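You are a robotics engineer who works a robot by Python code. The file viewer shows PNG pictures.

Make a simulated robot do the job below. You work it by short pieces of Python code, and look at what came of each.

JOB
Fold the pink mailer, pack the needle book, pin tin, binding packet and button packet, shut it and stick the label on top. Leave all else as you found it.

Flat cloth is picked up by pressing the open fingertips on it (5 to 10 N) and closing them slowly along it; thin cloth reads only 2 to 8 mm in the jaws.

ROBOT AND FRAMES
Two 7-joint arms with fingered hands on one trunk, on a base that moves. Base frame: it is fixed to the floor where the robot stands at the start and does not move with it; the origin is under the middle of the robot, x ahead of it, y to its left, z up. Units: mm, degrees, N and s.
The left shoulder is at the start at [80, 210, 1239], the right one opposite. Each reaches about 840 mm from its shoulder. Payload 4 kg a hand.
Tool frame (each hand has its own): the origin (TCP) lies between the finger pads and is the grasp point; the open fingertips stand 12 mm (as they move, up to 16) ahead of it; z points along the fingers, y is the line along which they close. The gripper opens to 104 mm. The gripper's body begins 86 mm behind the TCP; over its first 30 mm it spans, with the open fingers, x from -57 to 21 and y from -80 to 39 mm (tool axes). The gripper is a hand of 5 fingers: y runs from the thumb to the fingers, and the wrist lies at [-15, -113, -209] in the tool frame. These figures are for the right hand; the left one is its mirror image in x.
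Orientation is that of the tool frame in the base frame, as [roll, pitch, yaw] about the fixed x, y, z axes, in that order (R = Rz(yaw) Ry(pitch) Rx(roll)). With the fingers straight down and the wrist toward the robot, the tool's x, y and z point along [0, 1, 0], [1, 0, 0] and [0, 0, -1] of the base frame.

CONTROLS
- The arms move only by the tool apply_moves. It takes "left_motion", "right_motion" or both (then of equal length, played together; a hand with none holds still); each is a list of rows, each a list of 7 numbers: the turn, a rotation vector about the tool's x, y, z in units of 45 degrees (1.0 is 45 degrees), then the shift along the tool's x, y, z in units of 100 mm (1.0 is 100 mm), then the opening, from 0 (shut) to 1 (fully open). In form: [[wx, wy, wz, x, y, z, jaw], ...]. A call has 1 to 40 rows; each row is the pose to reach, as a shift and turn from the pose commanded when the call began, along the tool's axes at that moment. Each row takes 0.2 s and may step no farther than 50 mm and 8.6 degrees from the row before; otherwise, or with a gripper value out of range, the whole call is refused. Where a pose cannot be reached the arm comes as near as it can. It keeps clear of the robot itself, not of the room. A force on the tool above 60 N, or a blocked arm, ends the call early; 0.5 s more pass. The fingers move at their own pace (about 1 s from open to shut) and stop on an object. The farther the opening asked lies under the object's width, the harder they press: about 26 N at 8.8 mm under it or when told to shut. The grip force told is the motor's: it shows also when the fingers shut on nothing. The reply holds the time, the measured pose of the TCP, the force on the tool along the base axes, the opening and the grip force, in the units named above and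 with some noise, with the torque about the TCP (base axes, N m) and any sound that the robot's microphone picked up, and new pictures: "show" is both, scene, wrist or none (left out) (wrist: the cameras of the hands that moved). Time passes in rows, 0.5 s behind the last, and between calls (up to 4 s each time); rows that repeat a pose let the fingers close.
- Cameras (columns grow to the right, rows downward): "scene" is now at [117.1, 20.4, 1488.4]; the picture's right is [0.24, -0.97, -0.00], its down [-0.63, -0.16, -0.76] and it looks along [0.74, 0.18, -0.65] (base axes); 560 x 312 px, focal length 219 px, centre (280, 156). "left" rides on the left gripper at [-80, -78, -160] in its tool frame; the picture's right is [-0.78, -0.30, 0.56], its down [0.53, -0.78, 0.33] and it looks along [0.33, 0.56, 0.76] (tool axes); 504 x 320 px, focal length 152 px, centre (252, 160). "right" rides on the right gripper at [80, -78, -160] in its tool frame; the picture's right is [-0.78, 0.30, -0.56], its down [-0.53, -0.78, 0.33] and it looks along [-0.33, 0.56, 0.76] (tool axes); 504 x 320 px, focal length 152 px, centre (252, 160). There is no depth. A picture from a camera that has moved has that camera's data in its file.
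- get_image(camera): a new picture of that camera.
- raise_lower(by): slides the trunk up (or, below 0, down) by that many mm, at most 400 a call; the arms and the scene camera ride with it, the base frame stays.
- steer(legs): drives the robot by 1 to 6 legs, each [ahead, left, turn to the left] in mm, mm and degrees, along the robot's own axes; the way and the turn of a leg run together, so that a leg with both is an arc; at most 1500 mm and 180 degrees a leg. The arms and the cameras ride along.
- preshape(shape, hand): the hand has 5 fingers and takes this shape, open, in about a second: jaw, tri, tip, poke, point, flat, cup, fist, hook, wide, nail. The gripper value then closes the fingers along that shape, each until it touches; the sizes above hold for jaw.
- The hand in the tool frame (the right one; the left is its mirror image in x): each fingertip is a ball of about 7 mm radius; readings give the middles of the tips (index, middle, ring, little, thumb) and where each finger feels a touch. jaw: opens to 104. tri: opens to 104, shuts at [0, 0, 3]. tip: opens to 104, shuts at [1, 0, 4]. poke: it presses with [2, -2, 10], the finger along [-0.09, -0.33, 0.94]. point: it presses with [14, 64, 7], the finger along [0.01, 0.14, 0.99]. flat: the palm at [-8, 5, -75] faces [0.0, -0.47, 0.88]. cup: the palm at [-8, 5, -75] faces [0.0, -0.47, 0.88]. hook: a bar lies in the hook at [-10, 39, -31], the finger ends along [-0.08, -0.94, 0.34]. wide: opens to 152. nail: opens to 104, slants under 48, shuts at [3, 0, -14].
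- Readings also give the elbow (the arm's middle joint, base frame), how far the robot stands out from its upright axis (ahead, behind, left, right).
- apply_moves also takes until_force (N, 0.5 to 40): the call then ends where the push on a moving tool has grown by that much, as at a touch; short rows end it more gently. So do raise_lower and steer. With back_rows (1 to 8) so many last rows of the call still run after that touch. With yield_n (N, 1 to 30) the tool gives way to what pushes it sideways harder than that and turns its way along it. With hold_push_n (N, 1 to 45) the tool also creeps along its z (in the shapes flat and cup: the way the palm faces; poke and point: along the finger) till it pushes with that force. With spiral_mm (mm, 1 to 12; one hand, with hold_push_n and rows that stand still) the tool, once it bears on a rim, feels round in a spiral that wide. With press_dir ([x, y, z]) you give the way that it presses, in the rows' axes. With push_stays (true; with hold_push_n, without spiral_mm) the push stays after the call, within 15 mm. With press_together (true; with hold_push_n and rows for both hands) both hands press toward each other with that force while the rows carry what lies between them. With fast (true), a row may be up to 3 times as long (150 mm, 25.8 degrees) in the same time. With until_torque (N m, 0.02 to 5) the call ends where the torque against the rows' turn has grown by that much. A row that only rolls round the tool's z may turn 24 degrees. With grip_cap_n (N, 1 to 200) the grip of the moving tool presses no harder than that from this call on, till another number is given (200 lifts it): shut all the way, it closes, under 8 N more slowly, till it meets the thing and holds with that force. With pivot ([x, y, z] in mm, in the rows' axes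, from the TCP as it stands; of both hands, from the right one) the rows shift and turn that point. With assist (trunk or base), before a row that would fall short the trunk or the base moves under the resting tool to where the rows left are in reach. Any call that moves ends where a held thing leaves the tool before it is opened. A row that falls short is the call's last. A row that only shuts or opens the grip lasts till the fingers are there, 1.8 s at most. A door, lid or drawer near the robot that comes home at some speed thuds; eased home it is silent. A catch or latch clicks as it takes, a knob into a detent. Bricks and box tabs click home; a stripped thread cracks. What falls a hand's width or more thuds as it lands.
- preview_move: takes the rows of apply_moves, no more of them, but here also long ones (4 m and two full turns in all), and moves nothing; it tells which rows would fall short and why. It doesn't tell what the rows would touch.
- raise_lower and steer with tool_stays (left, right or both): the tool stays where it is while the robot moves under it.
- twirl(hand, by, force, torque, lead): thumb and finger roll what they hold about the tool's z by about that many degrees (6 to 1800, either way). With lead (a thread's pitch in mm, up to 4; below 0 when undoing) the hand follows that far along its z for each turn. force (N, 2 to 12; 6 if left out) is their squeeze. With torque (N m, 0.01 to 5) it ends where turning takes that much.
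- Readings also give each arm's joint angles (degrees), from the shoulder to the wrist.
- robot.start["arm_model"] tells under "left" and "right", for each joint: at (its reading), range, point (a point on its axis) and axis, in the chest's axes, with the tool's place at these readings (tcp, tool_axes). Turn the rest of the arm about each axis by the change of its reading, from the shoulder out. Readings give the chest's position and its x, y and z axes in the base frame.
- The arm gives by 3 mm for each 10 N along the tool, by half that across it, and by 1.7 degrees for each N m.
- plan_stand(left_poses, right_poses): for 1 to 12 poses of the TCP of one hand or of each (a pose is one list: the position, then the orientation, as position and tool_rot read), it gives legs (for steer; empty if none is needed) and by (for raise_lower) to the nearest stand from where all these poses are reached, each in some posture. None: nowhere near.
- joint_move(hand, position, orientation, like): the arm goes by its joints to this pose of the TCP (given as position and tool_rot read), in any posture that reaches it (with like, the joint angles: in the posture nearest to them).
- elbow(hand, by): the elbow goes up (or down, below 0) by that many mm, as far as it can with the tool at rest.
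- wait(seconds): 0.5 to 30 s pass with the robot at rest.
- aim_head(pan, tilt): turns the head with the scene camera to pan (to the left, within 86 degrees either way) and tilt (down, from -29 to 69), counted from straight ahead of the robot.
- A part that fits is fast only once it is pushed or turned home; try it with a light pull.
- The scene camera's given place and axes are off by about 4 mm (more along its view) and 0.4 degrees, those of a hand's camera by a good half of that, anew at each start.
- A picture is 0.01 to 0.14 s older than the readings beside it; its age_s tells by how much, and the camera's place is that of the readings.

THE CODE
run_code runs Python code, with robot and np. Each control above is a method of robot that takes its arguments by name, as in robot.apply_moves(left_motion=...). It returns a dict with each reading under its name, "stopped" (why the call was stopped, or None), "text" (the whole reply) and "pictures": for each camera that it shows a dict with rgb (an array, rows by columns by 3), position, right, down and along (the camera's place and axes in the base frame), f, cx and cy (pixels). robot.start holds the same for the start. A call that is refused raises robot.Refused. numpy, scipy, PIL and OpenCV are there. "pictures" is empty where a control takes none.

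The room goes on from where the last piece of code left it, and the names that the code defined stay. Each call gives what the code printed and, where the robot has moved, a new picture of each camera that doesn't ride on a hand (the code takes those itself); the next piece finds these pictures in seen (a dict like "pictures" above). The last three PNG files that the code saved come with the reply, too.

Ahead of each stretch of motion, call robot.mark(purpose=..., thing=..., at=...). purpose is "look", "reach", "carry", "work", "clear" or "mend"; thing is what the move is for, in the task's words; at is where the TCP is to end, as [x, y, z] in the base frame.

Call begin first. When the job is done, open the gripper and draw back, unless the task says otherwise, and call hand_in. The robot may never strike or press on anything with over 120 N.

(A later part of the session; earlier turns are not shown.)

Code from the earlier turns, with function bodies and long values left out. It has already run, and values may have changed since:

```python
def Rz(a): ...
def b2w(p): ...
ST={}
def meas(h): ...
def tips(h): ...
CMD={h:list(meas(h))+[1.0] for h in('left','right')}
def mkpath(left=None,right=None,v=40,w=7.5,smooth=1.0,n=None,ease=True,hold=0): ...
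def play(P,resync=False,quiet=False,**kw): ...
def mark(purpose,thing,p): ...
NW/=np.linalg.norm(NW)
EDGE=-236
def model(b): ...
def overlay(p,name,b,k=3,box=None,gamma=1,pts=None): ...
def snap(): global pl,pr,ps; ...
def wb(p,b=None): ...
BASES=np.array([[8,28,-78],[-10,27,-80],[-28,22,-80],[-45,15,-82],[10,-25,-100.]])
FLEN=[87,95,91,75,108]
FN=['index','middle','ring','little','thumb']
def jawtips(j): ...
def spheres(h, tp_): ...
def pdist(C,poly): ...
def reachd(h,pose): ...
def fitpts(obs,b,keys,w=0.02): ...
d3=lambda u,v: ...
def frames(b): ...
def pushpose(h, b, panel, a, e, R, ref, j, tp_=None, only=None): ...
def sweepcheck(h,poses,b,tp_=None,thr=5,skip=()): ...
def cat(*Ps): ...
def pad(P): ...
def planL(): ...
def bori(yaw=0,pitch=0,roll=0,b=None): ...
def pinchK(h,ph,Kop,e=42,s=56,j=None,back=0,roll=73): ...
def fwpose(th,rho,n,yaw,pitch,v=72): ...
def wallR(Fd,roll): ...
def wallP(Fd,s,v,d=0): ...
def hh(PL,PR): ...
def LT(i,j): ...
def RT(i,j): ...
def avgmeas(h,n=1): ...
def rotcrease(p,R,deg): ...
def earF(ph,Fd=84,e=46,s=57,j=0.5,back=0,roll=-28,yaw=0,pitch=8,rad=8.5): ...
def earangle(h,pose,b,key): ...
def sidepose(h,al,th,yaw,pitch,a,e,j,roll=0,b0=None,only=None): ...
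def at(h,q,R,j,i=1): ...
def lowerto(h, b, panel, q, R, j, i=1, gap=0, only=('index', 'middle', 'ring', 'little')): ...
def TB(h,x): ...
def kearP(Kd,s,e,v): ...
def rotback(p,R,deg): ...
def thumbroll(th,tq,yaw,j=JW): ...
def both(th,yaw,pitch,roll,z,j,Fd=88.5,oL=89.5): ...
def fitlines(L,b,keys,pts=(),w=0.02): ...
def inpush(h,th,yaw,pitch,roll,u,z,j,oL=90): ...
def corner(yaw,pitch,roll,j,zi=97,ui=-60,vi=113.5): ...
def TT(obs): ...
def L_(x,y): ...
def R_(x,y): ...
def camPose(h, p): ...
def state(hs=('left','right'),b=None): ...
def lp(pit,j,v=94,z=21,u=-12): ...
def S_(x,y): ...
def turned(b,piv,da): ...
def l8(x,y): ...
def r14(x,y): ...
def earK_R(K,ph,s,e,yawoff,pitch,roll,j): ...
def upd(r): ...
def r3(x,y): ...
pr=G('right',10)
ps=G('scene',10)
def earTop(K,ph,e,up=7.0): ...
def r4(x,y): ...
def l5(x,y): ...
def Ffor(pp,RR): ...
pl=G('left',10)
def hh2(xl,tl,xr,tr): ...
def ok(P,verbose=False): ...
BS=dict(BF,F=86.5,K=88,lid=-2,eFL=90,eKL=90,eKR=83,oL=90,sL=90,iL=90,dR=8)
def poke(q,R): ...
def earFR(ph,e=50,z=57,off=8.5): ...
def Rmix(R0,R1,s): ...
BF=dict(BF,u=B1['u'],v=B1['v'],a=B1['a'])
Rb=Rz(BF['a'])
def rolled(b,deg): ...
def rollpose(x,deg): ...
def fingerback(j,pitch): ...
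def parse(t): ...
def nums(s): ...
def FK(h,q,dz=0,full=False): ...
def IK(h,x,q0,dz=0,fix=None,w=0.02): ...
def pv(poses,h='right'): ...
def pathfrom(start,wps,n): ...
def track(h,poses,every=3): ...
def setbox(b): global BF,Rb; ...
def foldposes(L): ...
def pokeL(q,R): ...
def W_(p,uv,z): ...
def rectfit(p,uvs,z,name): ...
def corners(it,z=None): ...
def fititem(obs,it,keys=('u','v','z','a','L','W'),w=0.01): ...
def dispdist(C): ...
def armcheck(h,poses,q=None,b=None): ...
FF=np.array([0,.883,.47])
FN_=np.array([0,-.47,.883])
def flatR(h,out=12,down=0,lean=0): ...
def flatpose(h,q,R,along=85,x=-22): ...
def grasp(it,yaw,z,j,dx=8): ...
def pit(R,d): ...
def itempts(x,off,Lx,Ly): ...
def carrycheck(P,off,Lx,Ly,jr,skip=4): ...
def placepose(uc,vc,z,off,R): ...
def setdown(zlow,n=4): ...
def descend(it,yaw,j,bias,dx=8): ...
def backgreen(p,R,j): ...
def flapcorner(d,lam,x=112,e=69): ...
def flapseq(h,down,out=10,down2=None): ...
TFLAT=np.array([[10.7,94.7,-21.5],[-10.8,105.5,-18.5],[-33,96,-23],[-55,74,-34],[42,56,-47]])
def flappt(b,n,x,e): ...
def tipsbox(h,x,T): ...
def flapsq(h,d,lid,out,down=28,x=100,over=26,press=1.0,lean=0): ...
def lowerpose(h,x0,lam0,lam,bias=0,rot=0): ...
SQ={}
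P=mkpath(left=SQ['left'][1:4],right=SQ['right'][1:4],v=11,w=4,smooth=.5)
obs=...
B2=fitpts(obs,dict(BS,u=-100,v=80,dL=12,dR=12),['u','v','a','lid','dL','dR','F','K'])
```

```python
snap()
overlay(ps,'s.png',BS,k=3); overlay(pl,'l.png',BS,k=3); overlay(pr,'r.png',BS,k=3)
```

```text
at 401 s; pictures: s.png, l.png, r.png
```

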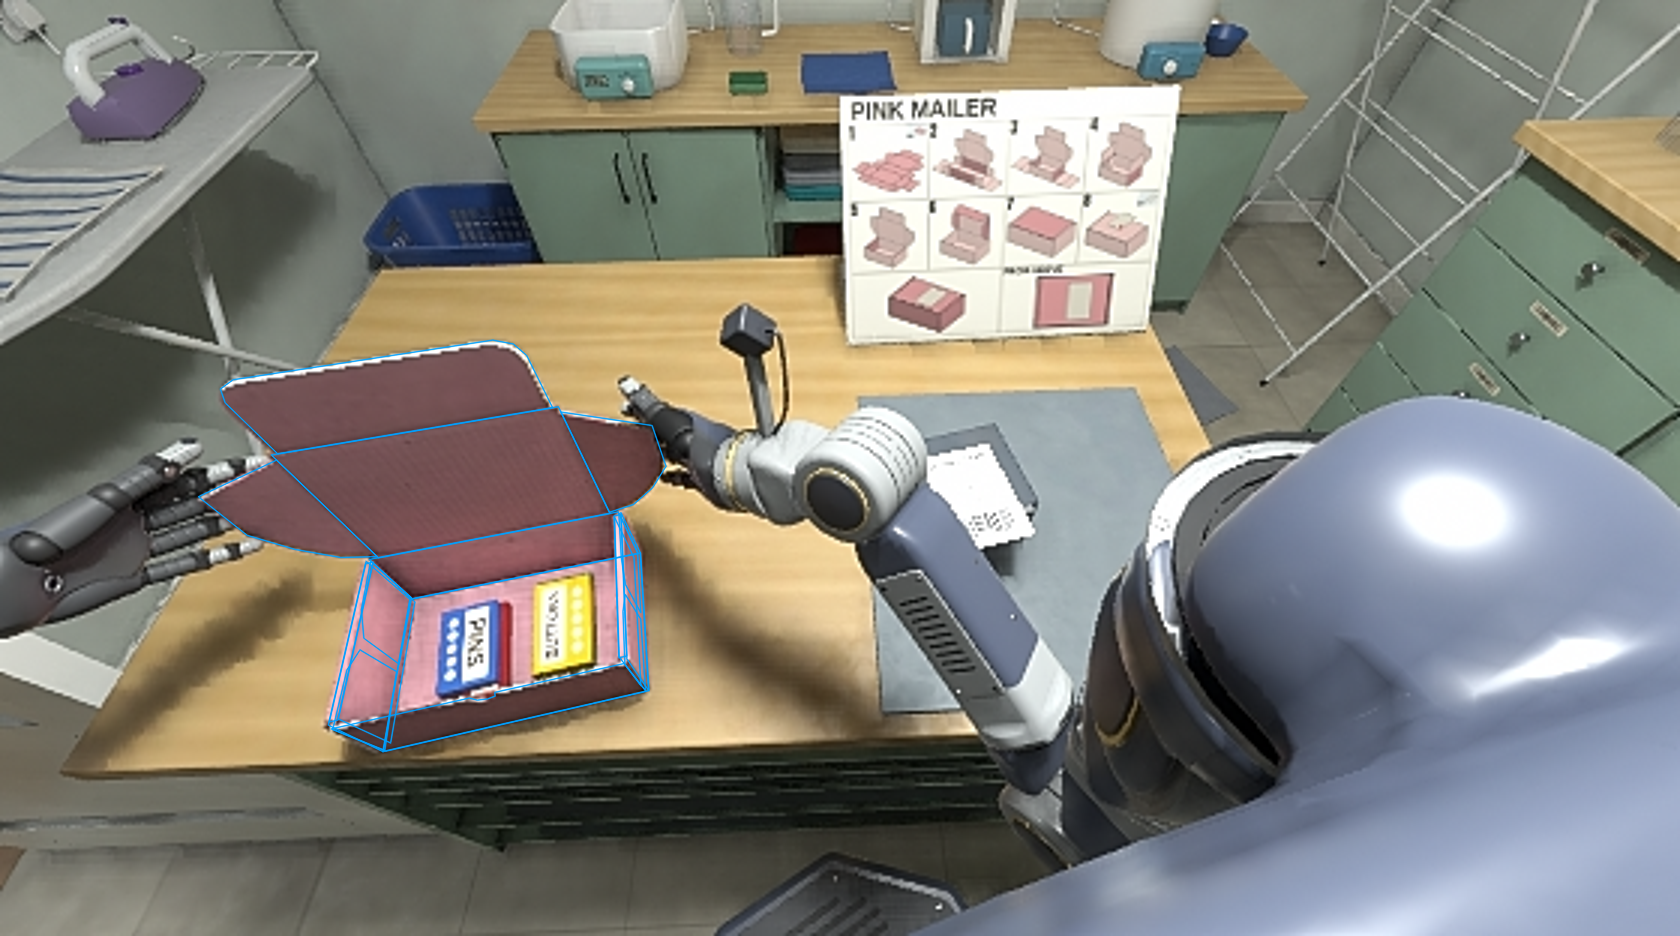

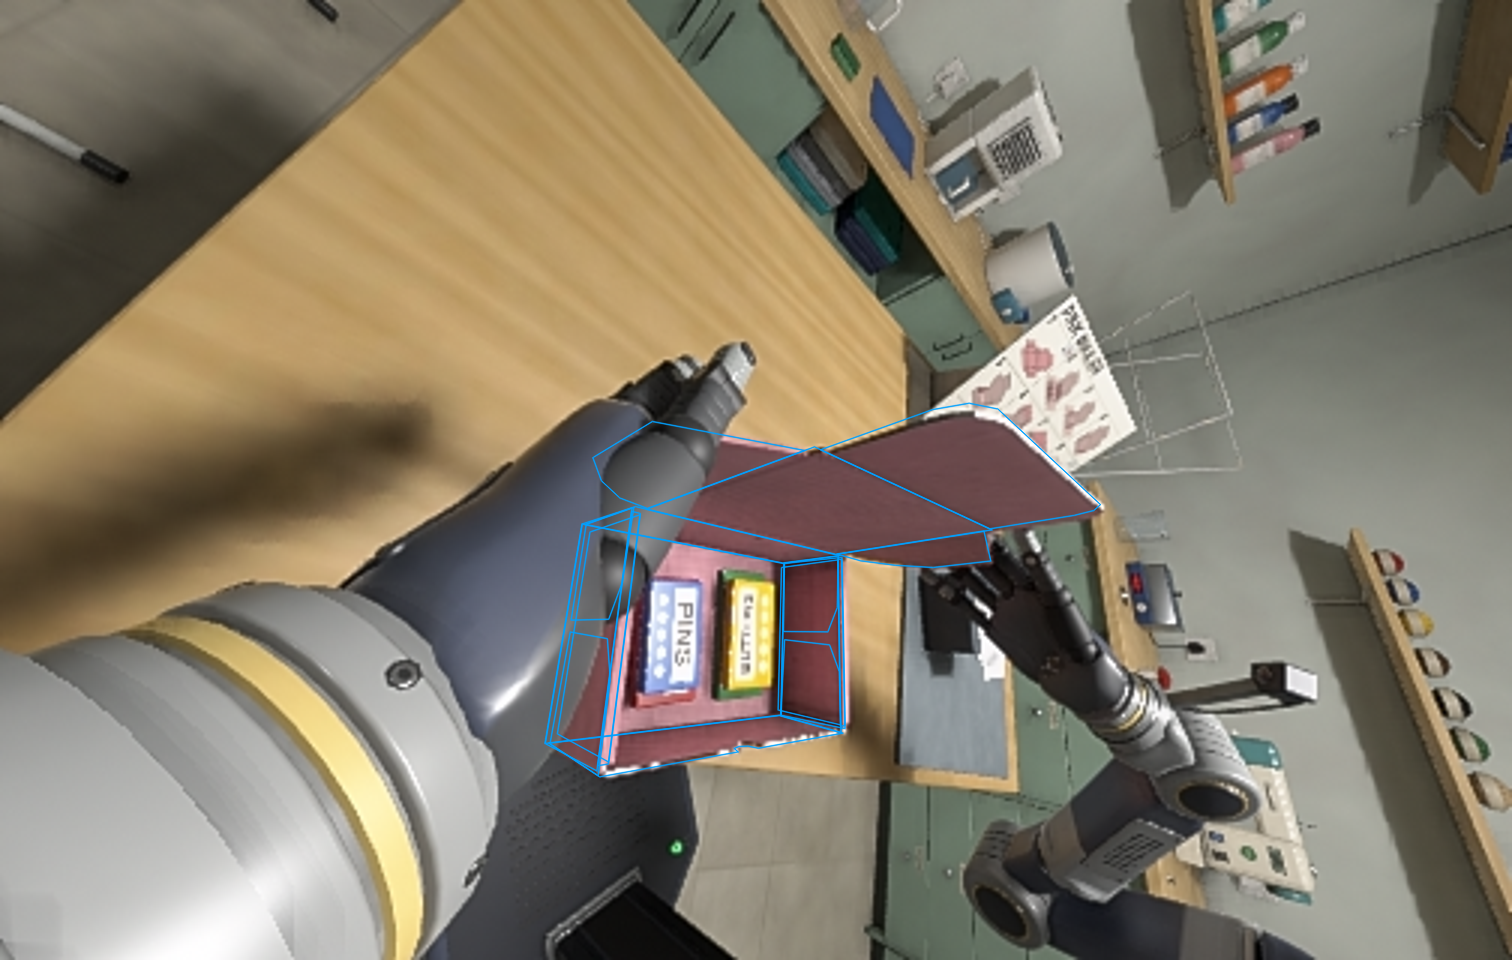

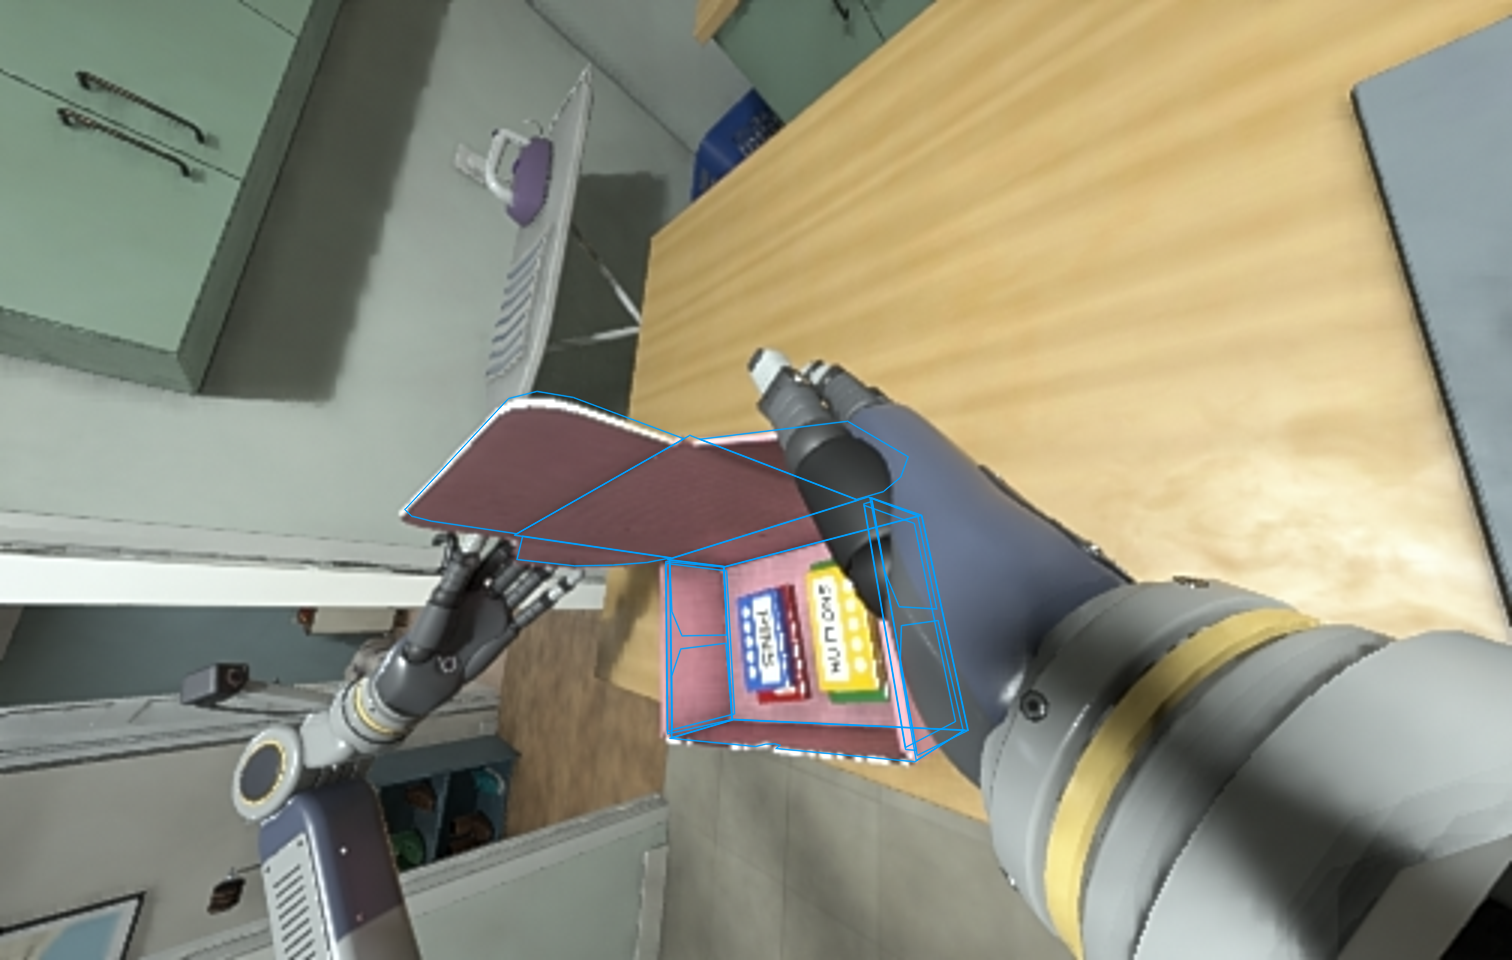

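```python
print(BASES,FLEN)
def handpts(h):
    p,R=meas(h); N,C,r=spheres(h,TFLAT); k=[i for i,a in enumerate(N) if a.startswith(('index','middle','ring','little'))]
    return p+C[k]@R.T
for i in range(5):
    a=BASES[i]-np.array([-8,5,-75]); t=TFLAT[i]-np.array([-8,5,-75]); print(i,a[0],a@FF,a@FN_,'|',t[0],t@FF,t@FN_)
overlay(ps,'s.png',None,k=12,box=(0,130,110,215),gamma=.7,pts=list(tips('left')))
overlay(pl,'l.png',None,k=12,box=(290,160,400,250),gamma=.6,pts=list(tips('right')))
overlay(pr,'r.png',None,k=12,box=(110,160,220,250),gamma=.6,pts=list(tips('left')))
state()
```

```text
[[   8.   28.  -78.]
 [ -10.   27.  -80.]
 [ -28.   22.  -80.]
 [ -45.   15.  -82.]
 [  10.  -25. -100.]] [87, 95, 91, 75, 108]
0 16.0 18.899 -13.459 | 18.7 104.3501 5.081500000000002
1 -2.0 17.076 -14.754999999999999 | -2.8000000000000007 115.2965 2.654500000000001
2 -20.0 12.661 -12.405 | -25.0 104.79299999999999 3.1460000000000043
3 -37.0 5.54 -10.881 | -47.0 80.197 3.7730000000000006
4 18.0 -38.24 -7.9750000000000005 | 50.0 58.193 0.7540000000000013
left tips [[121.5, 151.8, 182.7], [119.2, 151.9, 158.0], [102.5, 160.7, 142.9], [72.0, 174.7, 135.1], [98.3, 166.2, 229.9]] 
   touch [None, None, [79.2, 176.1, 156.7], [76.1, 171.8, 136.7], None] Fbox [ 1.7  0.9 -0.5]
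right tips [[111.2, -151.7, 181.8], [110.5, -151.3, 156.7], [92.9, -159.3, 143.0], [63.0, -173.0, 135.1], [89.4, -163.9, 229.1]] 
   touch [None, None, [69.8, -173.4, 157.9], None, None] Fbox [ 0.1 -1.2 -0.1]
at 401 s; pictures: s.png, l.png, r.png
```

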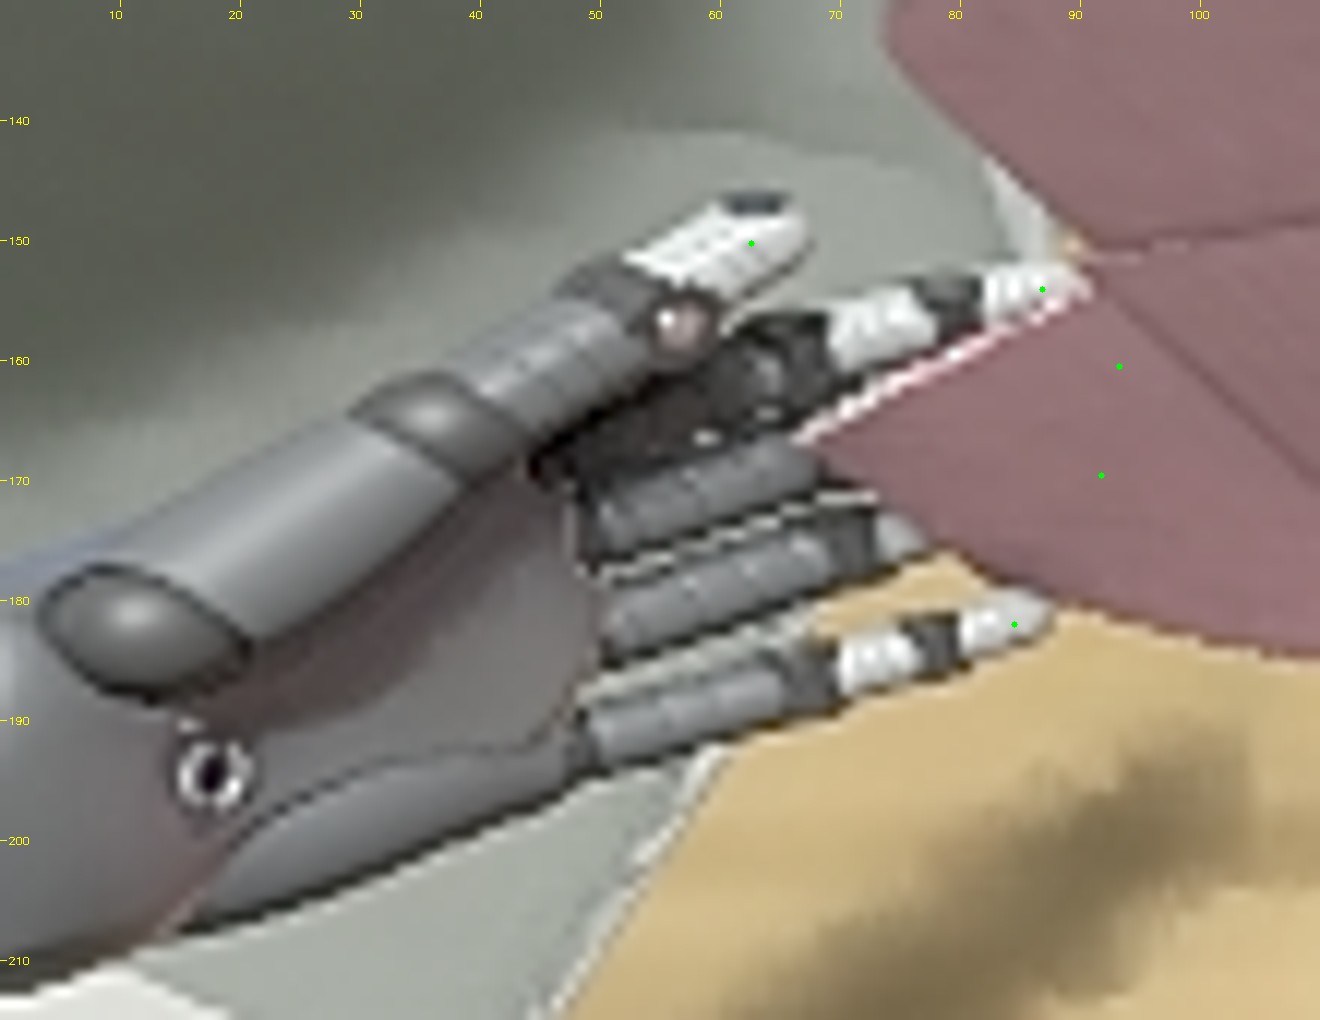

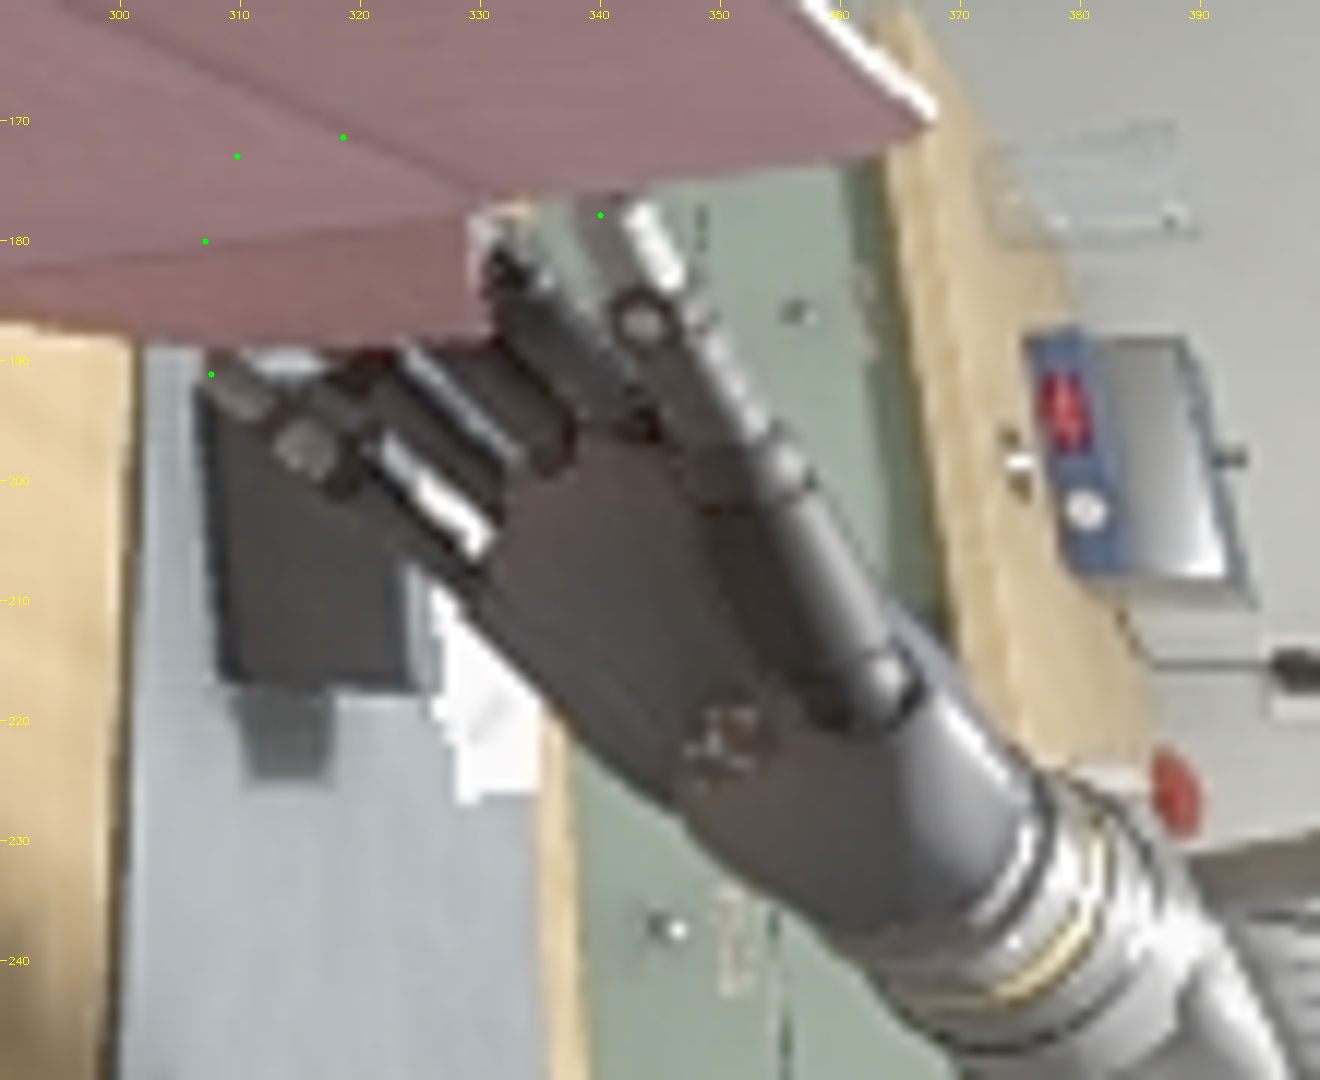

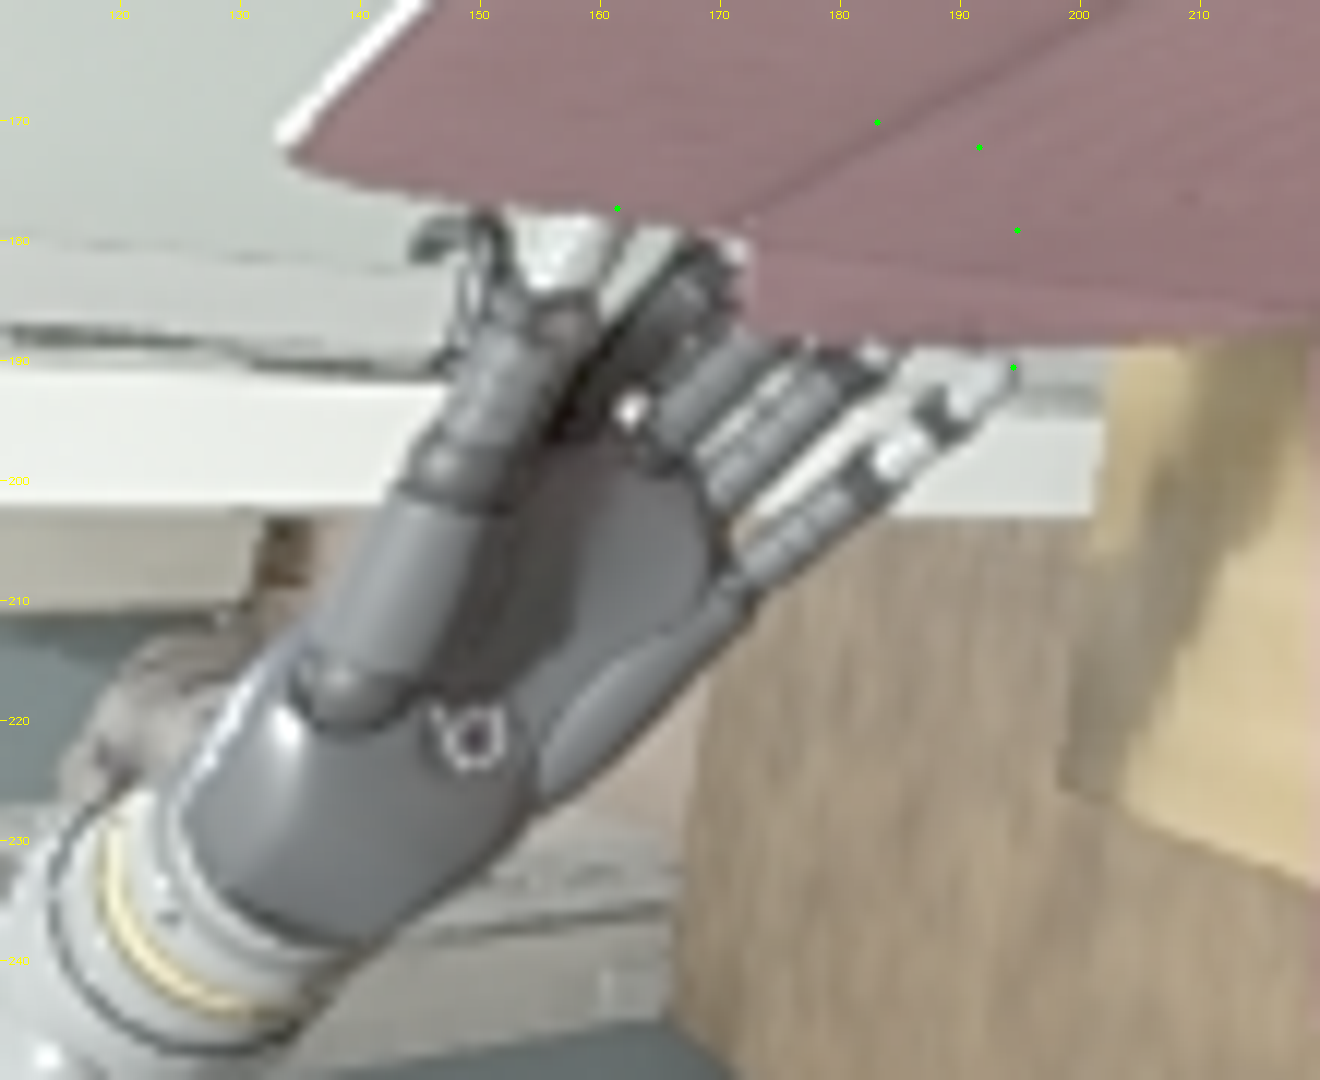

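```python
from scipy.optimize import minimize
PALM=np.array([-8,5,-75.])
TFLAT=np.array([[11.5,95.6,-24.9],[-10.7,106.,-19.1],[-32.1,97.,-24.],[-55,75.1,-35.],[40.7,56.5,-46.8]])
def flatS(h):
    S=[]
    for i in range(4):
        t=TFLAT[i]-PALM; a=BASES[i]-PALM; tx,ta,tn=t[0],t@FF,t@FN_; ax,aa=a[0],a@FF
        L=ta-aa; k=L/92.
        pts=[(aa,tn-13.8*min(k,1.05)),(ta-46*k,tn-13.6*min(k,1.05)),(ta-20.4*k,tn-8.2*min(k,1.05)),(ta,tn)]
        for al in np.linspace(aa,ta,24):
            nn=np.interp(al,[p[0] for p in pts],[p[1] for p in pts]); x=ax+(tx-ax)*(al-aa)/L
            S.append((FN[i]+('tip' if al>ta-8 else ''),PALM+[x,0,0]+al*FF+nn*FN_,8.3-1.3*(al-aa)/L))
    N,C,r=spheres('right',TFLAT)
    for n,c,rr in zip(N,C,r):
        if not n.startswith(('index','middle','ring','little')): S.append((n,c,rr))
    C=np.array([s[1] for s in S])
    if h=='left': C=C*[-1,1,1]
    return [s[0] for s in S],C,np.array([s[2] for s in S])
FS={h:flatS(h) for h in('left','right')}
def clearF(h,pose,b,thr=5):
    N,C,r=FS[h]; C=pose[0]+C@pose[1].T; out={}
    for k,v in model(b).items():
        d=pdist(C,v)-1-r
        for i in np.where(d<thr)[0]: key=N[i]+'>'+k; out[key]=min(out.get(key,99),round(float(d[i]),1))
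    return out
for h in FS: print(h,clearF(h,list(meas(h))+[1],BS), (meas(h)[0]-CMD[h][0]).round(1))
gx,gy=np.meshgrid([-60,0,70],[-95,0,95]); GP=np.c_[gx.ravel(),gy.ravel()].astype(float)
def edges(x):
    X,Y,th,dl,dr,lam=x; c,s=np.cos(np.radians(th)),np.sin(np.radians(th)); M=np.array([[c,-s],[s,c]])
    l=np.radians(lam)
    E=[np.array([79-79*np.sin(l)-69*np.sin(np.radians(d))*np.cos(l),sg*(106.5+69*np.cos(np.radians(d)))]) for d,sg in((dl,1),(dr,-1))]
    return [M@e+[X,Y] for e in E],GP@M.T+[X,Y]
def simsq(H,fr=1.0,my=45,kk=1.5,ka=2.):
    x=np.array([0,0,0,2,9.4,0.]); out=[]
    for hl,hr in H:
        g0=edges(x)[1]; x0=x.copy()
        def En(x):
            (el,er),g=edges(x); r=np.pi/180
            e=.5*ka*(((el-hl)**2).sum()+((er-hr)**2).sum())+fr*np.sqrt(((g-g0)**2).sum(1)+.003).mean()
            e+=r*(my*np.sqrt((x[3:5]-x0[3:5])**2+.003).sum()+.5*kk*(x[3:5]**2).sum()+1.5*(my*np.sqrt((x[5]-x0[5])**2+.003)+.5*kk*x[5]**2))
            return e
        x=minimize(En,x,method='BFGS').x; el,er=edges(x)[0]; out.append(np.r_[x,ka*(hl-el),ka*(hr-er)])
    return np.array(out)
def traj(KL,KR,n=60):
    t=np.linspace(0,len(KL)-1,n); f=lambda K,j:np.interp(t,range(len(K)),[k[j] for k in K])
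    return [(np.array([79-69*np.sin(np.radians(a))+ul,106.5+69*np.cos(np.radians(a))-ol]),np.array([79-69*np.sin(np.radians(b))+ur,-(106.5+69*np.cos(np.radians(b))-orr)])) for a,ol,ul,b,orr,ur in zip(f(KL,0),f(KL,1),f(KL,2),f(KR,0),f(KR,1),f(KR,2))]
np.set_printoptions(suppress=True,linewidth=160)
KL=[(2,0,0),(6,2,0),(15,2.5,0),(30,2,0),(45,1.5,0),(60,1.5,0),(75,1.5,0),(90,1.5,0)]
KR=[(9.4,0,0),(10,2,0),(15,2.5,0),(30,2,0),(45,1.5,0),(60,1.5,0),(75,1.5,0),(90,1.5,0)]
for my,fr in((45,1.),(70,1.),(30,1.)):
    print(my,fr); print(simsq(traj(KL,KR,43),fr,my)[::4].round(1))
```

```text
left {'index>dL': 3.3, 'middle>dL': 3.4, 'ring>dL': 0.2, 'little>dL': 4.8, 'littletip>dL': -1.1} [ 0.5  0.9 -1.2]
right {'index>dR': 2.1, 'middle>dR': 2.1, 'ring>dR': -1.4, 'little>dR': 4.8, 'littletip>dR': -0.8} [ 1.1  0.3 -0.9]
45 1.0
[[-0.   0.  -0.   2.   9.4  0.  -0.   0.  -0.   0. ]
 [-0.6 -0.3  0.3  2.9  9.5  0.4 -0.5 -3.1 -0.1  2.7]
 [-0.7 -0.4  0.3  7.  11.2  0.5 -0.2 -4.9 -0.   4.6]
 [-0.6 -0.4  0.3 13.7 15.   0.3  0.4 -5.5  0.4  5.3]
 [-0.3 -0.5  0.2 25.2 26.4 -0.7  0.4 -3.5  0.3  3.5]
 [-0.2 -0.5  0.2 35.3 36.4 -0.8  0.  -2.5 -0.   2.4]
 [-0.3 -0.5  0.2 45.1 46.1 -0.7 -0.2 -2.1 -0.3  2. ]
 [-0.4 -0.5  0.1 54.9 55.9 -0.5 -0.1 -2.2 -0.2  2.1]
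 [-0.4 -0.5  0.1 64.9 65.8 -0.5 -0.  -2.3 -0.2  2.2]
 [-0.5 -0.5  0.1 74.8 75.7 -0.4  0.  -2.4 -0.2  2.3]
 [-0.5 -0.5  0.  84.8 85.6 -0.4  0.1 -2.5 -0.2  2.5]]
70 1.0
[[-0.   0.  -0.   2.   9.4  0.  -0.   0.  -0.   0. ]
 [-1.2 -0.5  0.4  2.2  9.5  0.2 -0.6 -3.2 -0.3  2.8]
 [-4.1 -1.3  0.9  2.5 10.   0.4 -0.6 -5.7 -0.4  5.5]
 [-5.  -1.8  1.2  7.2 13.3  0.5 -0.  -7.7  0.2  7. ]
 [-0.7 -4.4  2.  18.7 29.7  0.3  0.4 -5.   0.5  4.5]
 [-0.1 -4.7  1.8 29.7 40.1  0.1  0.3 -3.7  0.2  3.3]
 [ 0.1 -5.   1.6 40.  49.9  0.1  0.2 -3.1 -0.2  2.7]
 [ 0.1 -5.1  1.3 50.3 59.8  0.1  0.3 -2.9 -0.2  2.6]
 [ 0.1 -5.3  1.  60.5 69.7  0.1  0.3 -2.8 -0.3  2.6]
 [ 0.1 -5.4  0.7 70.6 79.5  0.1  0.3 -2.8 -0.4  2.7]
 [ 0.  -5.3  0.3 80.7 89.4  0.1  0.4 -2.9 -0.4  3. ]]
30 1.0
[[-0.   0.  -0.   2.   9.4  0.  -0.   0.  -0.   0. ]
 [-0.2 -0.1  0.1  3.8  9.5  0.3 -0.3 -2.9 -0.1  2.7]
 [-0.2 -0.1  0.1  8.3 11.5  0.3  0.1 -4.6  0.2  4.4]
 [-0.  -0.1  0.1 16.7 17.1 -1.5  0.3 -3.8  0.3  3.7]
 [ 0.  -0.1  0.1 26.9 27.2 -1.6 -0.  -2.2 -0.1  2.1]
 [-0.1 -0.1  0.1 36.2 36.5 -1.1 -0.2 -1.7 -0.3  1.7]
 [-0.2 -0.1  0.  45.6 45.9 -0.7 -0.2 -1.8 -0.2  1.8]
 [-0.3 -0.2  0.  55.4 55.7 -0.5 -0.1 -1.9 -0.1  1.9]
 [-0.3 -0.2  0.  65.3 65.6 -0.4 -0.1 -2.  -0.1  2. ]
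 [-0.3 -0.2  0.  75.2 75.5 -0.4 -0.  -2.1 -0.1  2.1]
 [-0.4 -0.2  0.  85.2 85.4 -0.3 -0.  -2.3 -0.1  2.3]]
at 401 s; pictures: none, as the robot has not moved
```

```python
def flapsq2(h,d,lid,out,down,zt,over,press,lean,b0=None):
    # zt: height (along lid) of ring tip; over: horizontal distance of ring tip beyond the flap edge
    n='L' if h=='left' else 'R'; s=1 if h=='left' else -1
    b=dict(b0 or BS,lid=lid); b['d'+n]=d; R=flatR(h,out,down,lean); poly=model(b)['d'+n]
    N,C,r=FS[h]; k=[i for i,a in enumerate(N) if a.startswith(('index','middle','ring','little'))]
    tip=TFLAT[2]*[-s,1,1]; f=Rb@Rz(s*out)@np.array([1,0,0.]); nrm=Rb@Rz(s*out)@np.array([0,-s,0.])
    pe,nn=flappt(b,n,zt,69); base=pe+f*over-R@tip
    for t in np.arange(-45,20,.1):
        p=base+t*nrm; D=pdist(p+C[k]@R.T,poly)-1-r[k]
        if D.min()<0: break
    return [p+press*nrm,R,1.0],b,N[k[D.argmin()]]
for h in FS:
    for d,out in((2 if h=='left' else 9.4,4),(15,4),(30,4),(45,4),(60,4),(75,3),(85,1),(95,0)):
        x,b,c=flapsq2(h,d,-1,out,36,92,21,0,-3)
        print(h,d,c,tipsbox(h,x,TFLAT).round(0)[[0,1,2,3,4]].tolist(),clearF(h,x,b,2.5),round(reachd(h,x)) if 'reachd' in globals() and 0 else '')
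print({h:[j['range'] for j in robot.start['arm_model'][h]['joints']] if 'joints' in robot.start['arm_model'][h] else robot.start['arm_model'][h].keys() for h in FS})
```

```text
left 2 ring [[124.0, 180.0, 207.0], [120.0, 179.0, 182.0], [100.0, 176.0, 171.0], [67.0, 172.0, 166.0], [104.0, 181.0, 257.0]] {'ring>dL': -0.0} 
left 15 ring [[108.0, 178.0, 207.0], [105.0, 176.0, 182.0], [84.0, 174.0, 171.0], [51.0, 170.0, 167.0], [89.0, 179.0, 257.0]] {'ring>dL': -0.0} 
left 30 ring [[92.0, 171.0, 208.0], [88.0, 169.0, 183.0], [68.0, 167.0, 172.0], [35.0, 163.0, 168.0], [72.0, 172.0, 258.0]] {'ring>dL': -0.0} 
left 45 ring [[77.0, 160.0, 208.0], [74.0, 158.0, 183.0], [53.0, 156.0, 172.0], [20.0, 152.0, 168.0], [58.0, 161.0, 258.0]] {'ring>dL': -0.0} 
left 60 ring [[66.0, 146.0, 209.0], [63.0, 144.0, 184.0], [42.0, 142.0, 173.0], [9.0, 137.0, 168.0], [47.0, 147.0, 259.0]] {'ring>dL': -0.0, 'ringtip>dL': 2.5} 
left 75 ringtip [[59.0, 131.0, 209.0], [56.0, 129.0, 184.0], [35.0, 127.0, 173.0], [2.0, 123.0, 169.0], [40.0, 132.0, 259.0]] {'ring>dL': 0.9, 'ringtip>dL': -0.1} 
left 85 ringtip [[57.0, 122.0, 209.0], [54.0, 120.0, 184.0], [33.0, 119.0, 173.0], [0.0, 116.0, 169.0], [38.0, 124.0, 259.0]] {'ring>dL': 2.4, 'ringtip>dL': -0.0} 
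left 95 middletip [[58.0, 114.0, 209.0], [54.0, 112.0, 184.0], [33.0, 111.0, 173.0], [0.0, 109.0, 169.0], [38.0, 116.0, 259.0]] {'indextip>dL': 1.1, 'middletip>dL': -0.0, 'ringtip>dL': 0.7} 
right 9.4 ring [[115.0, -179.0, 207.0], [112.0, -178.0, 182.0], [91.0, -175.0, 171.0], [58.0, -171.0, 167.0], [96.0, -180.0, 257.0]] {'ring>dR': -0.0} 
right 15 ring [[108.0, -178.0, 207.0], [105.0, -176.0, 182.0], [84.0, -174.0, 171.0], [51.0, -170.0, 167.0], [89.0, -179.0, 257.0]] {'ring>dR': -0.0} 
right 30 ring [[92.0, -171.0, 208.0], [88.0, -169.0, 183.0], [68.0, -167.0, 172.0], [35.0, -163.0, 168.0], [72.0, -172.0, 258.0]] {'ring>dR': -0.0} 
right 45 ring [[77.0, -160.0, 208.0], [74.0, -158.0, 183.0], [53.0, -156.0, 172.0], [20.0, -152.0, 168.0], [58.0, -161.0, 258.0]] {'ring>dR': -0.0} 
right 60 ring [[66.0, -146.0, 209.0], [63.0, -144.0, 184.0], [42.0, -142.0, 173.0], [9.0, -137.0, 168.0], [47.0, -147.0, 259.0]] {'ring>dR': -0.0, 'ringtip>dR': 2.5} 
right 75 ringtip [[59.0, -131.0, 209.0], [56.0, -129.0, 184.0], [35.0, -127.0, 173.0], [2.0, -123.0, 169.0], [40.0, -132.0, 259.0]] {'ring>dR': 0.9, 'ringtip>dR': -0.1} 
right 85 ringtip [[57.0, -122.0, 209.0], [54.0, -120.0, 184.0], [33.0, -119.0, 173.0], [0.0, -116.0, 169.0], [38.0, -124.0, 259.0]] {'ring>dR': 2.4, 'ringtip>dR': -0.0} 
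right 95 middletip [[58.0, -114.0, 209.0], [54.0, -112.0, 184.0], [33.0, -111.0, 173.0], [0.0, -109.0, 169.0], [38.0, -116.0, 259.0]] {'indextip>dR': 1.1, 'middletip>dR': -0.0, 'ringtip>dR': 0.7} 
{'left': dict_keys(['at', 'range', 'point', 'axis', 'slides', 'tcp', 'tool_axes']), 'right': dict_keys(['at', 'range', 'point', 'axis', 'slides', 'tcp', 'tool_axes'])}
at 401 s; pictures: none, as the robot has not moved
```

```python
print({h:robot.start['arm_model'][h]['range'] for h in FS})
def sqpath(outs,down=36,lean=-3):
    WP={}
    for h in FS:
        d0=BS['dL'] if h=='left' else BS['dR']; o=outs[h]
        WP[h]=[flapsq2(h,d,-1,oo,down,92,21,pr,lean)[0] for d,oo,pr in((d0,o,0),(6 if h=='left' else 10,o,2.2),(15,o,2.8),(30,o,2.3),(45,o,2),(60,o,2),(75,o-1,2),(85,o-3,2),(95,o-4,2))]
    return WP
WP=sqpath({'left':4,'right':4})
for h in FS:
    print(h,[round(reachd(h,x)) for x in WP[h]])
    low=[lowerpose(h,WP[h][-1],0,l) for l in(10,20,30,40,50)]
    P=mkpath(**{h:WP[h]+low},v=15,w=5)
    print(ok(P,True)); track(h,P[h],4); armcheck(h,P[h],b=dict(BS,dL=90,dR=90))
```

```text
{'left': [[-107.0, 107.0], [-66.0, 124.0], [-147.0, 147.0], [2.0, 147.0], [-164.0, 164.0], [-115.0, 115.0], [-172.0, 172.0]], 'right': [[-107.0, 107.0], [-66.0, 124.0], [-147.0, 147.0], [2.0, 147.0], [-164.0, 164.0], [-115.0, 115.0], [-172.0, 172.0]]}
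left [391, 386, 376, 359, 341, 324, 312, 312, 310]
every row is in reach
True
   0 [ 45.  53. -39.  63.  95. -91.  32.] 0.0 elb [-354.  368.  194.]
   4 [ 49.  48. -40.  81.  83. -80.  56.] 0.0 elb [-379.  363.  172.]
   8 [ 52.  44. -43.  95.  69. -76.  77.] 0.0 elb [-396.  356.  158.]
   12 [ 56.  37. -45. 108.  67. -80.  81.] 0.0 elb [-427.  342.  137.]
   16 [ 62.  30. -46. 115.  68. -85.  77.] 0.0 elb [-456.  321.  118.]
   20 [ 72.  16. -48. 118.  65. -92.  65.] 0.0 elb [-500.  264.   93.]
   21 [ 73.  14. -48. 118.  65. -92.  63.] 0.0 elb [-504.  255.   91.]
left forearm to disp 534 table 225 box 173; q6 -92..-75 q end [ 73.  14. -48. 118.  65. -92.  63.]
right [252, 254, 252, 247, 248, 255, 262, 263, 267]
every row is in reach
True
   0 [ 43.   8. -56. 126.  23. -67.  92.] 0.0 elb [-495. -259.   87.]
   4 [ 25.  20. -55. 126.  -3. -79. 129.] 0.0 elb [-431. -279.  100.]
   8 [ 10.  29. -55. 124. -14. -94. 147.] 0.0 elb [-376. -265.  117.]
   12 [ -1.  33. -56. 121. -17. -99. 154.] 0.0 elb [-352. -240.  128.]
   16 [  -4.   28.  -62.  122.  -24. -100.  157.] 0.0 elb [-372. -234.  117.]
   20 [ -2.  19. -70. 121. -33. -95. 161.] 0.0 elb [-414. -241.  100.]
right forearm to disp 43 table 43 box 177; q6 -100..-67 q end [ -2.  19. -70. 121. -33. -95. 161.]
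at 401 s; pictures: scene
```

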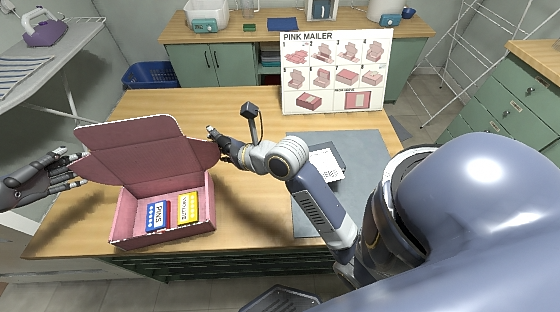

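```python
def sqwp(h,o,ds,down=36,lean=-3,over=23):
    prs={0:0,1:2.2,15:2.8,30:2.3}
    out=[]
    for d,pr,do in ds: out.append(flapsq2(h,d,-1,o+do,down,92,over,pr,lean)[0])
    return out
for h,o in(('left',3),('right',-1),('right',-4)):
    d0=BS['dL'] if h=='left' else BS['dR']
    W_1=sqwp(h,o,[(d0,-1,0),(6 if h=='left' else 10,2.2,0),(15,2.8,0),(30,2.3,0),(45,2,0),(60,2,0),(75,2,0),(85,2,0),(95,2,0)])
    low=[lowerpose(h,W_1[-1],0,l) for l in(10,20,30,40,50)]
    P=mkpath(**{h:W_1+low},v=15,w=5)
    print(h,o,ok(P,True)); track(h,P[h],4); armcheck(h,P[h],b=dict(BS,dL=90,dR=90))
    P=mkpath(**{h:W_1[:1]},v=15,w=5)
    for x in P[h]: print('    ',clearF(h,x,BS,2))
```

```text
every row is in reach
left 3 True
   0 [ 45.  53. -39.  63.  95. -91.  32.] 0.0 elb [-354.  368.  194.]
   4 [ 49.  48. -40.  80.  83. -80.  56.] 0.0 elb [-378.  363.  174.]
   8 [ 52.  44. -42.  95.  70. -76.  76.] 0.0 elb [-395.  357.  159.]
   12 [ 56.  37. -45. 108.  67. -80.  80.] 0.0 elb [-425.  342.  137.]
   16 [ 62.  29. -47. 117.  64. -84.  80.] 0.0 elb [-458.  316.  115.]
   20 [ 72.  14. -48. 121.  62. -90.  67.] 0.0 elb [-503.  254.   91.]
   21 [ 73.  12. -48. 121.  61. -91.  65.] 0.0 elb [-507.  245.   89.]
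left forearm to disp 525 table 225 box 173; q6 -91..-75 q end [ 73.  12. -48. 121.  61. -91.  65.]
     {'ring>dL': -0.3, 'littletip>dL': -2.2}
     {'ring>dL': 1.0, 'littletip>dL': -2.5}
     {'ring>dL': 2.0, 'littletip>dL': -2.3}
     {'littletip>dL': -1.5}
     {'littletip>dL': -0.7}
     {'littletip>dL': 0.4}
     {'ring>dL': 1.4, 'littletip>dL': 1.5}
     {'ring>dL': 0.9}
every row is in reach
right -1 True
   0 [ 43.   8. -56. 126.  23. -68.  92.] 0.0 elb [-494. -260.   87.]
   4 [ 24.  22. -54. 126.  -0. -81. 129.] 0.0 elb [-421. -283.  103.]
   8 [ 12.  27. -56. 126. -11. -92. 144.] 0.0 elb [-383. -268.  115.]
   12 [ -0.  33. -56. 121. -15. -97. 153.] 0.0 elb [-353. -242.  127.]
   16 [ -3.  25. -64. 123. -26. -98. 157.] 0.0 elb [-384. -238.  111.]
   19 [ -1.  18. -70. 122. -33. -94. 160.] 0.0 elb [-417. -244.   99.]
right forearm to disp 43 table 43 box 182; q6 -99..-68 q end [ -1.  18. -70. 122. -33. -94. 160.]
     {'ring>dR': -0.7, 'littletip>dR': -0.7}
     {'ring>dR': 0.4, 'littletip>dR': -1.2}
     {'ring>dR': 1.2, 'littletip>dR': -0.9}
     {'ring>dR': 1.6, 'littletip>dR': -0.1}
     {'ring>dR': 1.6, 'littletip>dR': 0.8}
     {'ring>dR': 1.2, 'littletip>dR': 1.8}
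     {'ring>dR': 0.8}
every row is in reach
right -4 True
   0 [ 43.   8. -56. 126.  23. -68.  93.] 0.0 elb [-493. -261.   88.]
   4 [ 24.  24. -53. 126.   1. -82. 130.] 0.0 elb [-412. -285.  106.]
   8 [ 12.  27. -56. 127.  -9. -91. 142.] 0.0 elb [-386. -269.  114.]
   12 [  2.  30. -58. 123. -15. -95. 150.] 0.0 elb [-365. -247.  121.]
   16 [  1.  20. -68. 124. -27. -94. 154.] 0.0 elb [-410. -247.  102.]
   18 [  4.  15. -71. 124. -32. -90. 155.] 0.0 elb [-435. -250.   95.]
right forearm to disp 44 table 43 box 186; q6 -96..-68 q end [  4.  15. -71. 124. -32. -90. 155.]
     {'ring>dR': -0.8, 'littletip>dR': -0.6}
     {'ring>dR': 0.1, 'littletip>dR': -1.1}
     {'ring>dR': 0.8, 'littletip>dR': -0.7}
     {'ring>dR': 1.3, 'littletip>dR': 0.0}
     {'ring>dR': 1.4, 'littletip>dR': 0.9}
     {'ring>dR': 1.2, 'littletip>dR': 1.8}
     {'ring>dR': 0.9}
at 401 s; pictures: scene
```

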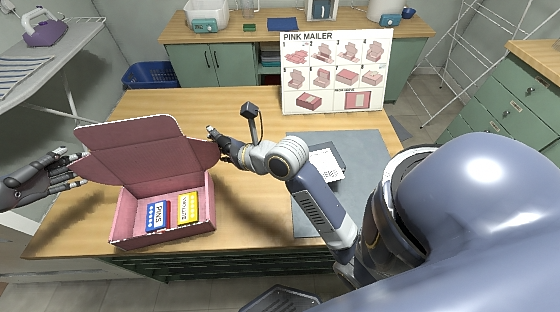

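```python
OUT={'left':3,'right':1}
def sq(h,d,pr,do=0,b0=None): return flapsq2(h,d,-1,OUT[h]+do,36,92,23,pr,-3,b0)[0]
WP={}
for h in FS:
    s=1 if h=='left' else -1; d0=BS['dL'] if h=='left' else BS['dR']
    a=CMD[h]; e=sq(h,d0,-1.5); tip=TFLAT[2]*[-s,1,1]
    Rm=Rmix(a[1],e[1],.4); qm=.6*(a[0]+a[1]@tip)+.4*(e[0]+e[1]@tip)+Rb@np.array([-1,s*3.,0])
    WP[h]=[[qm-Rm@tip,Rm,1.0],e,sq(h,d0+1,2.0)]
P=mkpath(left=WP['left'],right=WP['right'],v=14,w=5.5,smooth=.6,hold=0)
print(len(P['left']))
for h in FS:
    print([min(list(clearF(h,x,BS,3).values())+[3]) for x in P[h]])
if ok(P):
    mark('work','dust flaps of the pink mailer',WP['left'][-1][0])
    r=play(P,until_force=12) if 0 else play(P)
    state(); print(b2w(np.array(ST['right_elbow'])).round(),ST['right_joint angles'])
    snap(); overlay(ps,'s.png',BS,k=5,box=(0,80,330,290))
```

```text
8
[-1.6, -0.7, 0.9, 1.4, 1.4, 1.6, 1.2, -2.4]
[-0.9, 0.2, 1.1, 1.7, 1.7, 1.8, 0.8, -2.6]
t 403.6 stopped: None
  left p [ -7.7 163.2 245.2] err [1.4 3.7 0.7] aerr 0.8 F [ 3.4  5.2 -0.3] T [ 0.21 -0.08  0.02] w 0.0 g 0.0 q [ 50.  46. -43.  92.  71. -74.  75.] elb [-388.  358.  168.]
  right p [-84.3 -42.4 242.9] err [ 1.8 -4.3 -1.9] aerr 1.0 F [-3.  -5.   0.1] T [-0.28  0.14 -0.1 ] w 95.9 g 0.0 q [ 17.  29. -54. 124.  -7. -90. 142.] elb [-382. -280.  117.]
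  > left_touch: [-, -, [32.9, 70.7, -37.0], -, -]
  > right_touch: [-, -, [-33.2, 65.0, -40.2], [-55.2, 75.7, -34.4], -]
  > left joints allow a turn about the tool's z of: [150.0, -110.0]
  > right joints allow a turn about the tool's z of: [60.0, -70.0]
left tips [[125.5, 182.0, 208.3], [121.7, 180.5, 183.9], [100.4, 178.5, 170.7], [68.6, 175.3, 167.9], [104.8, 183.9, 258.2]] 
   touch [None, None, [76.5, 175.3, 188.4], None, None] Fbox [ 1.6  6.  -0.3]
right tips [[118.1, -178.7, 205.8], [114.6, -177.6, 180.9], [94.1, -175.2, 169.2], [60.8, -177.4, 165.5], [99.1, -180.0, 255.8]] 
   touch [None, None, [64.2, -174.3, 190.0], [61.1, -173.3, 165.1], None] Fbox [-1.3 -5.7  0.1]
[-382. -280.  117.] [16.7, 29.0, -54.5, 123.7, -7.2, -90.3, 141.8]
at 404 s; pictures: scene, s.png
```

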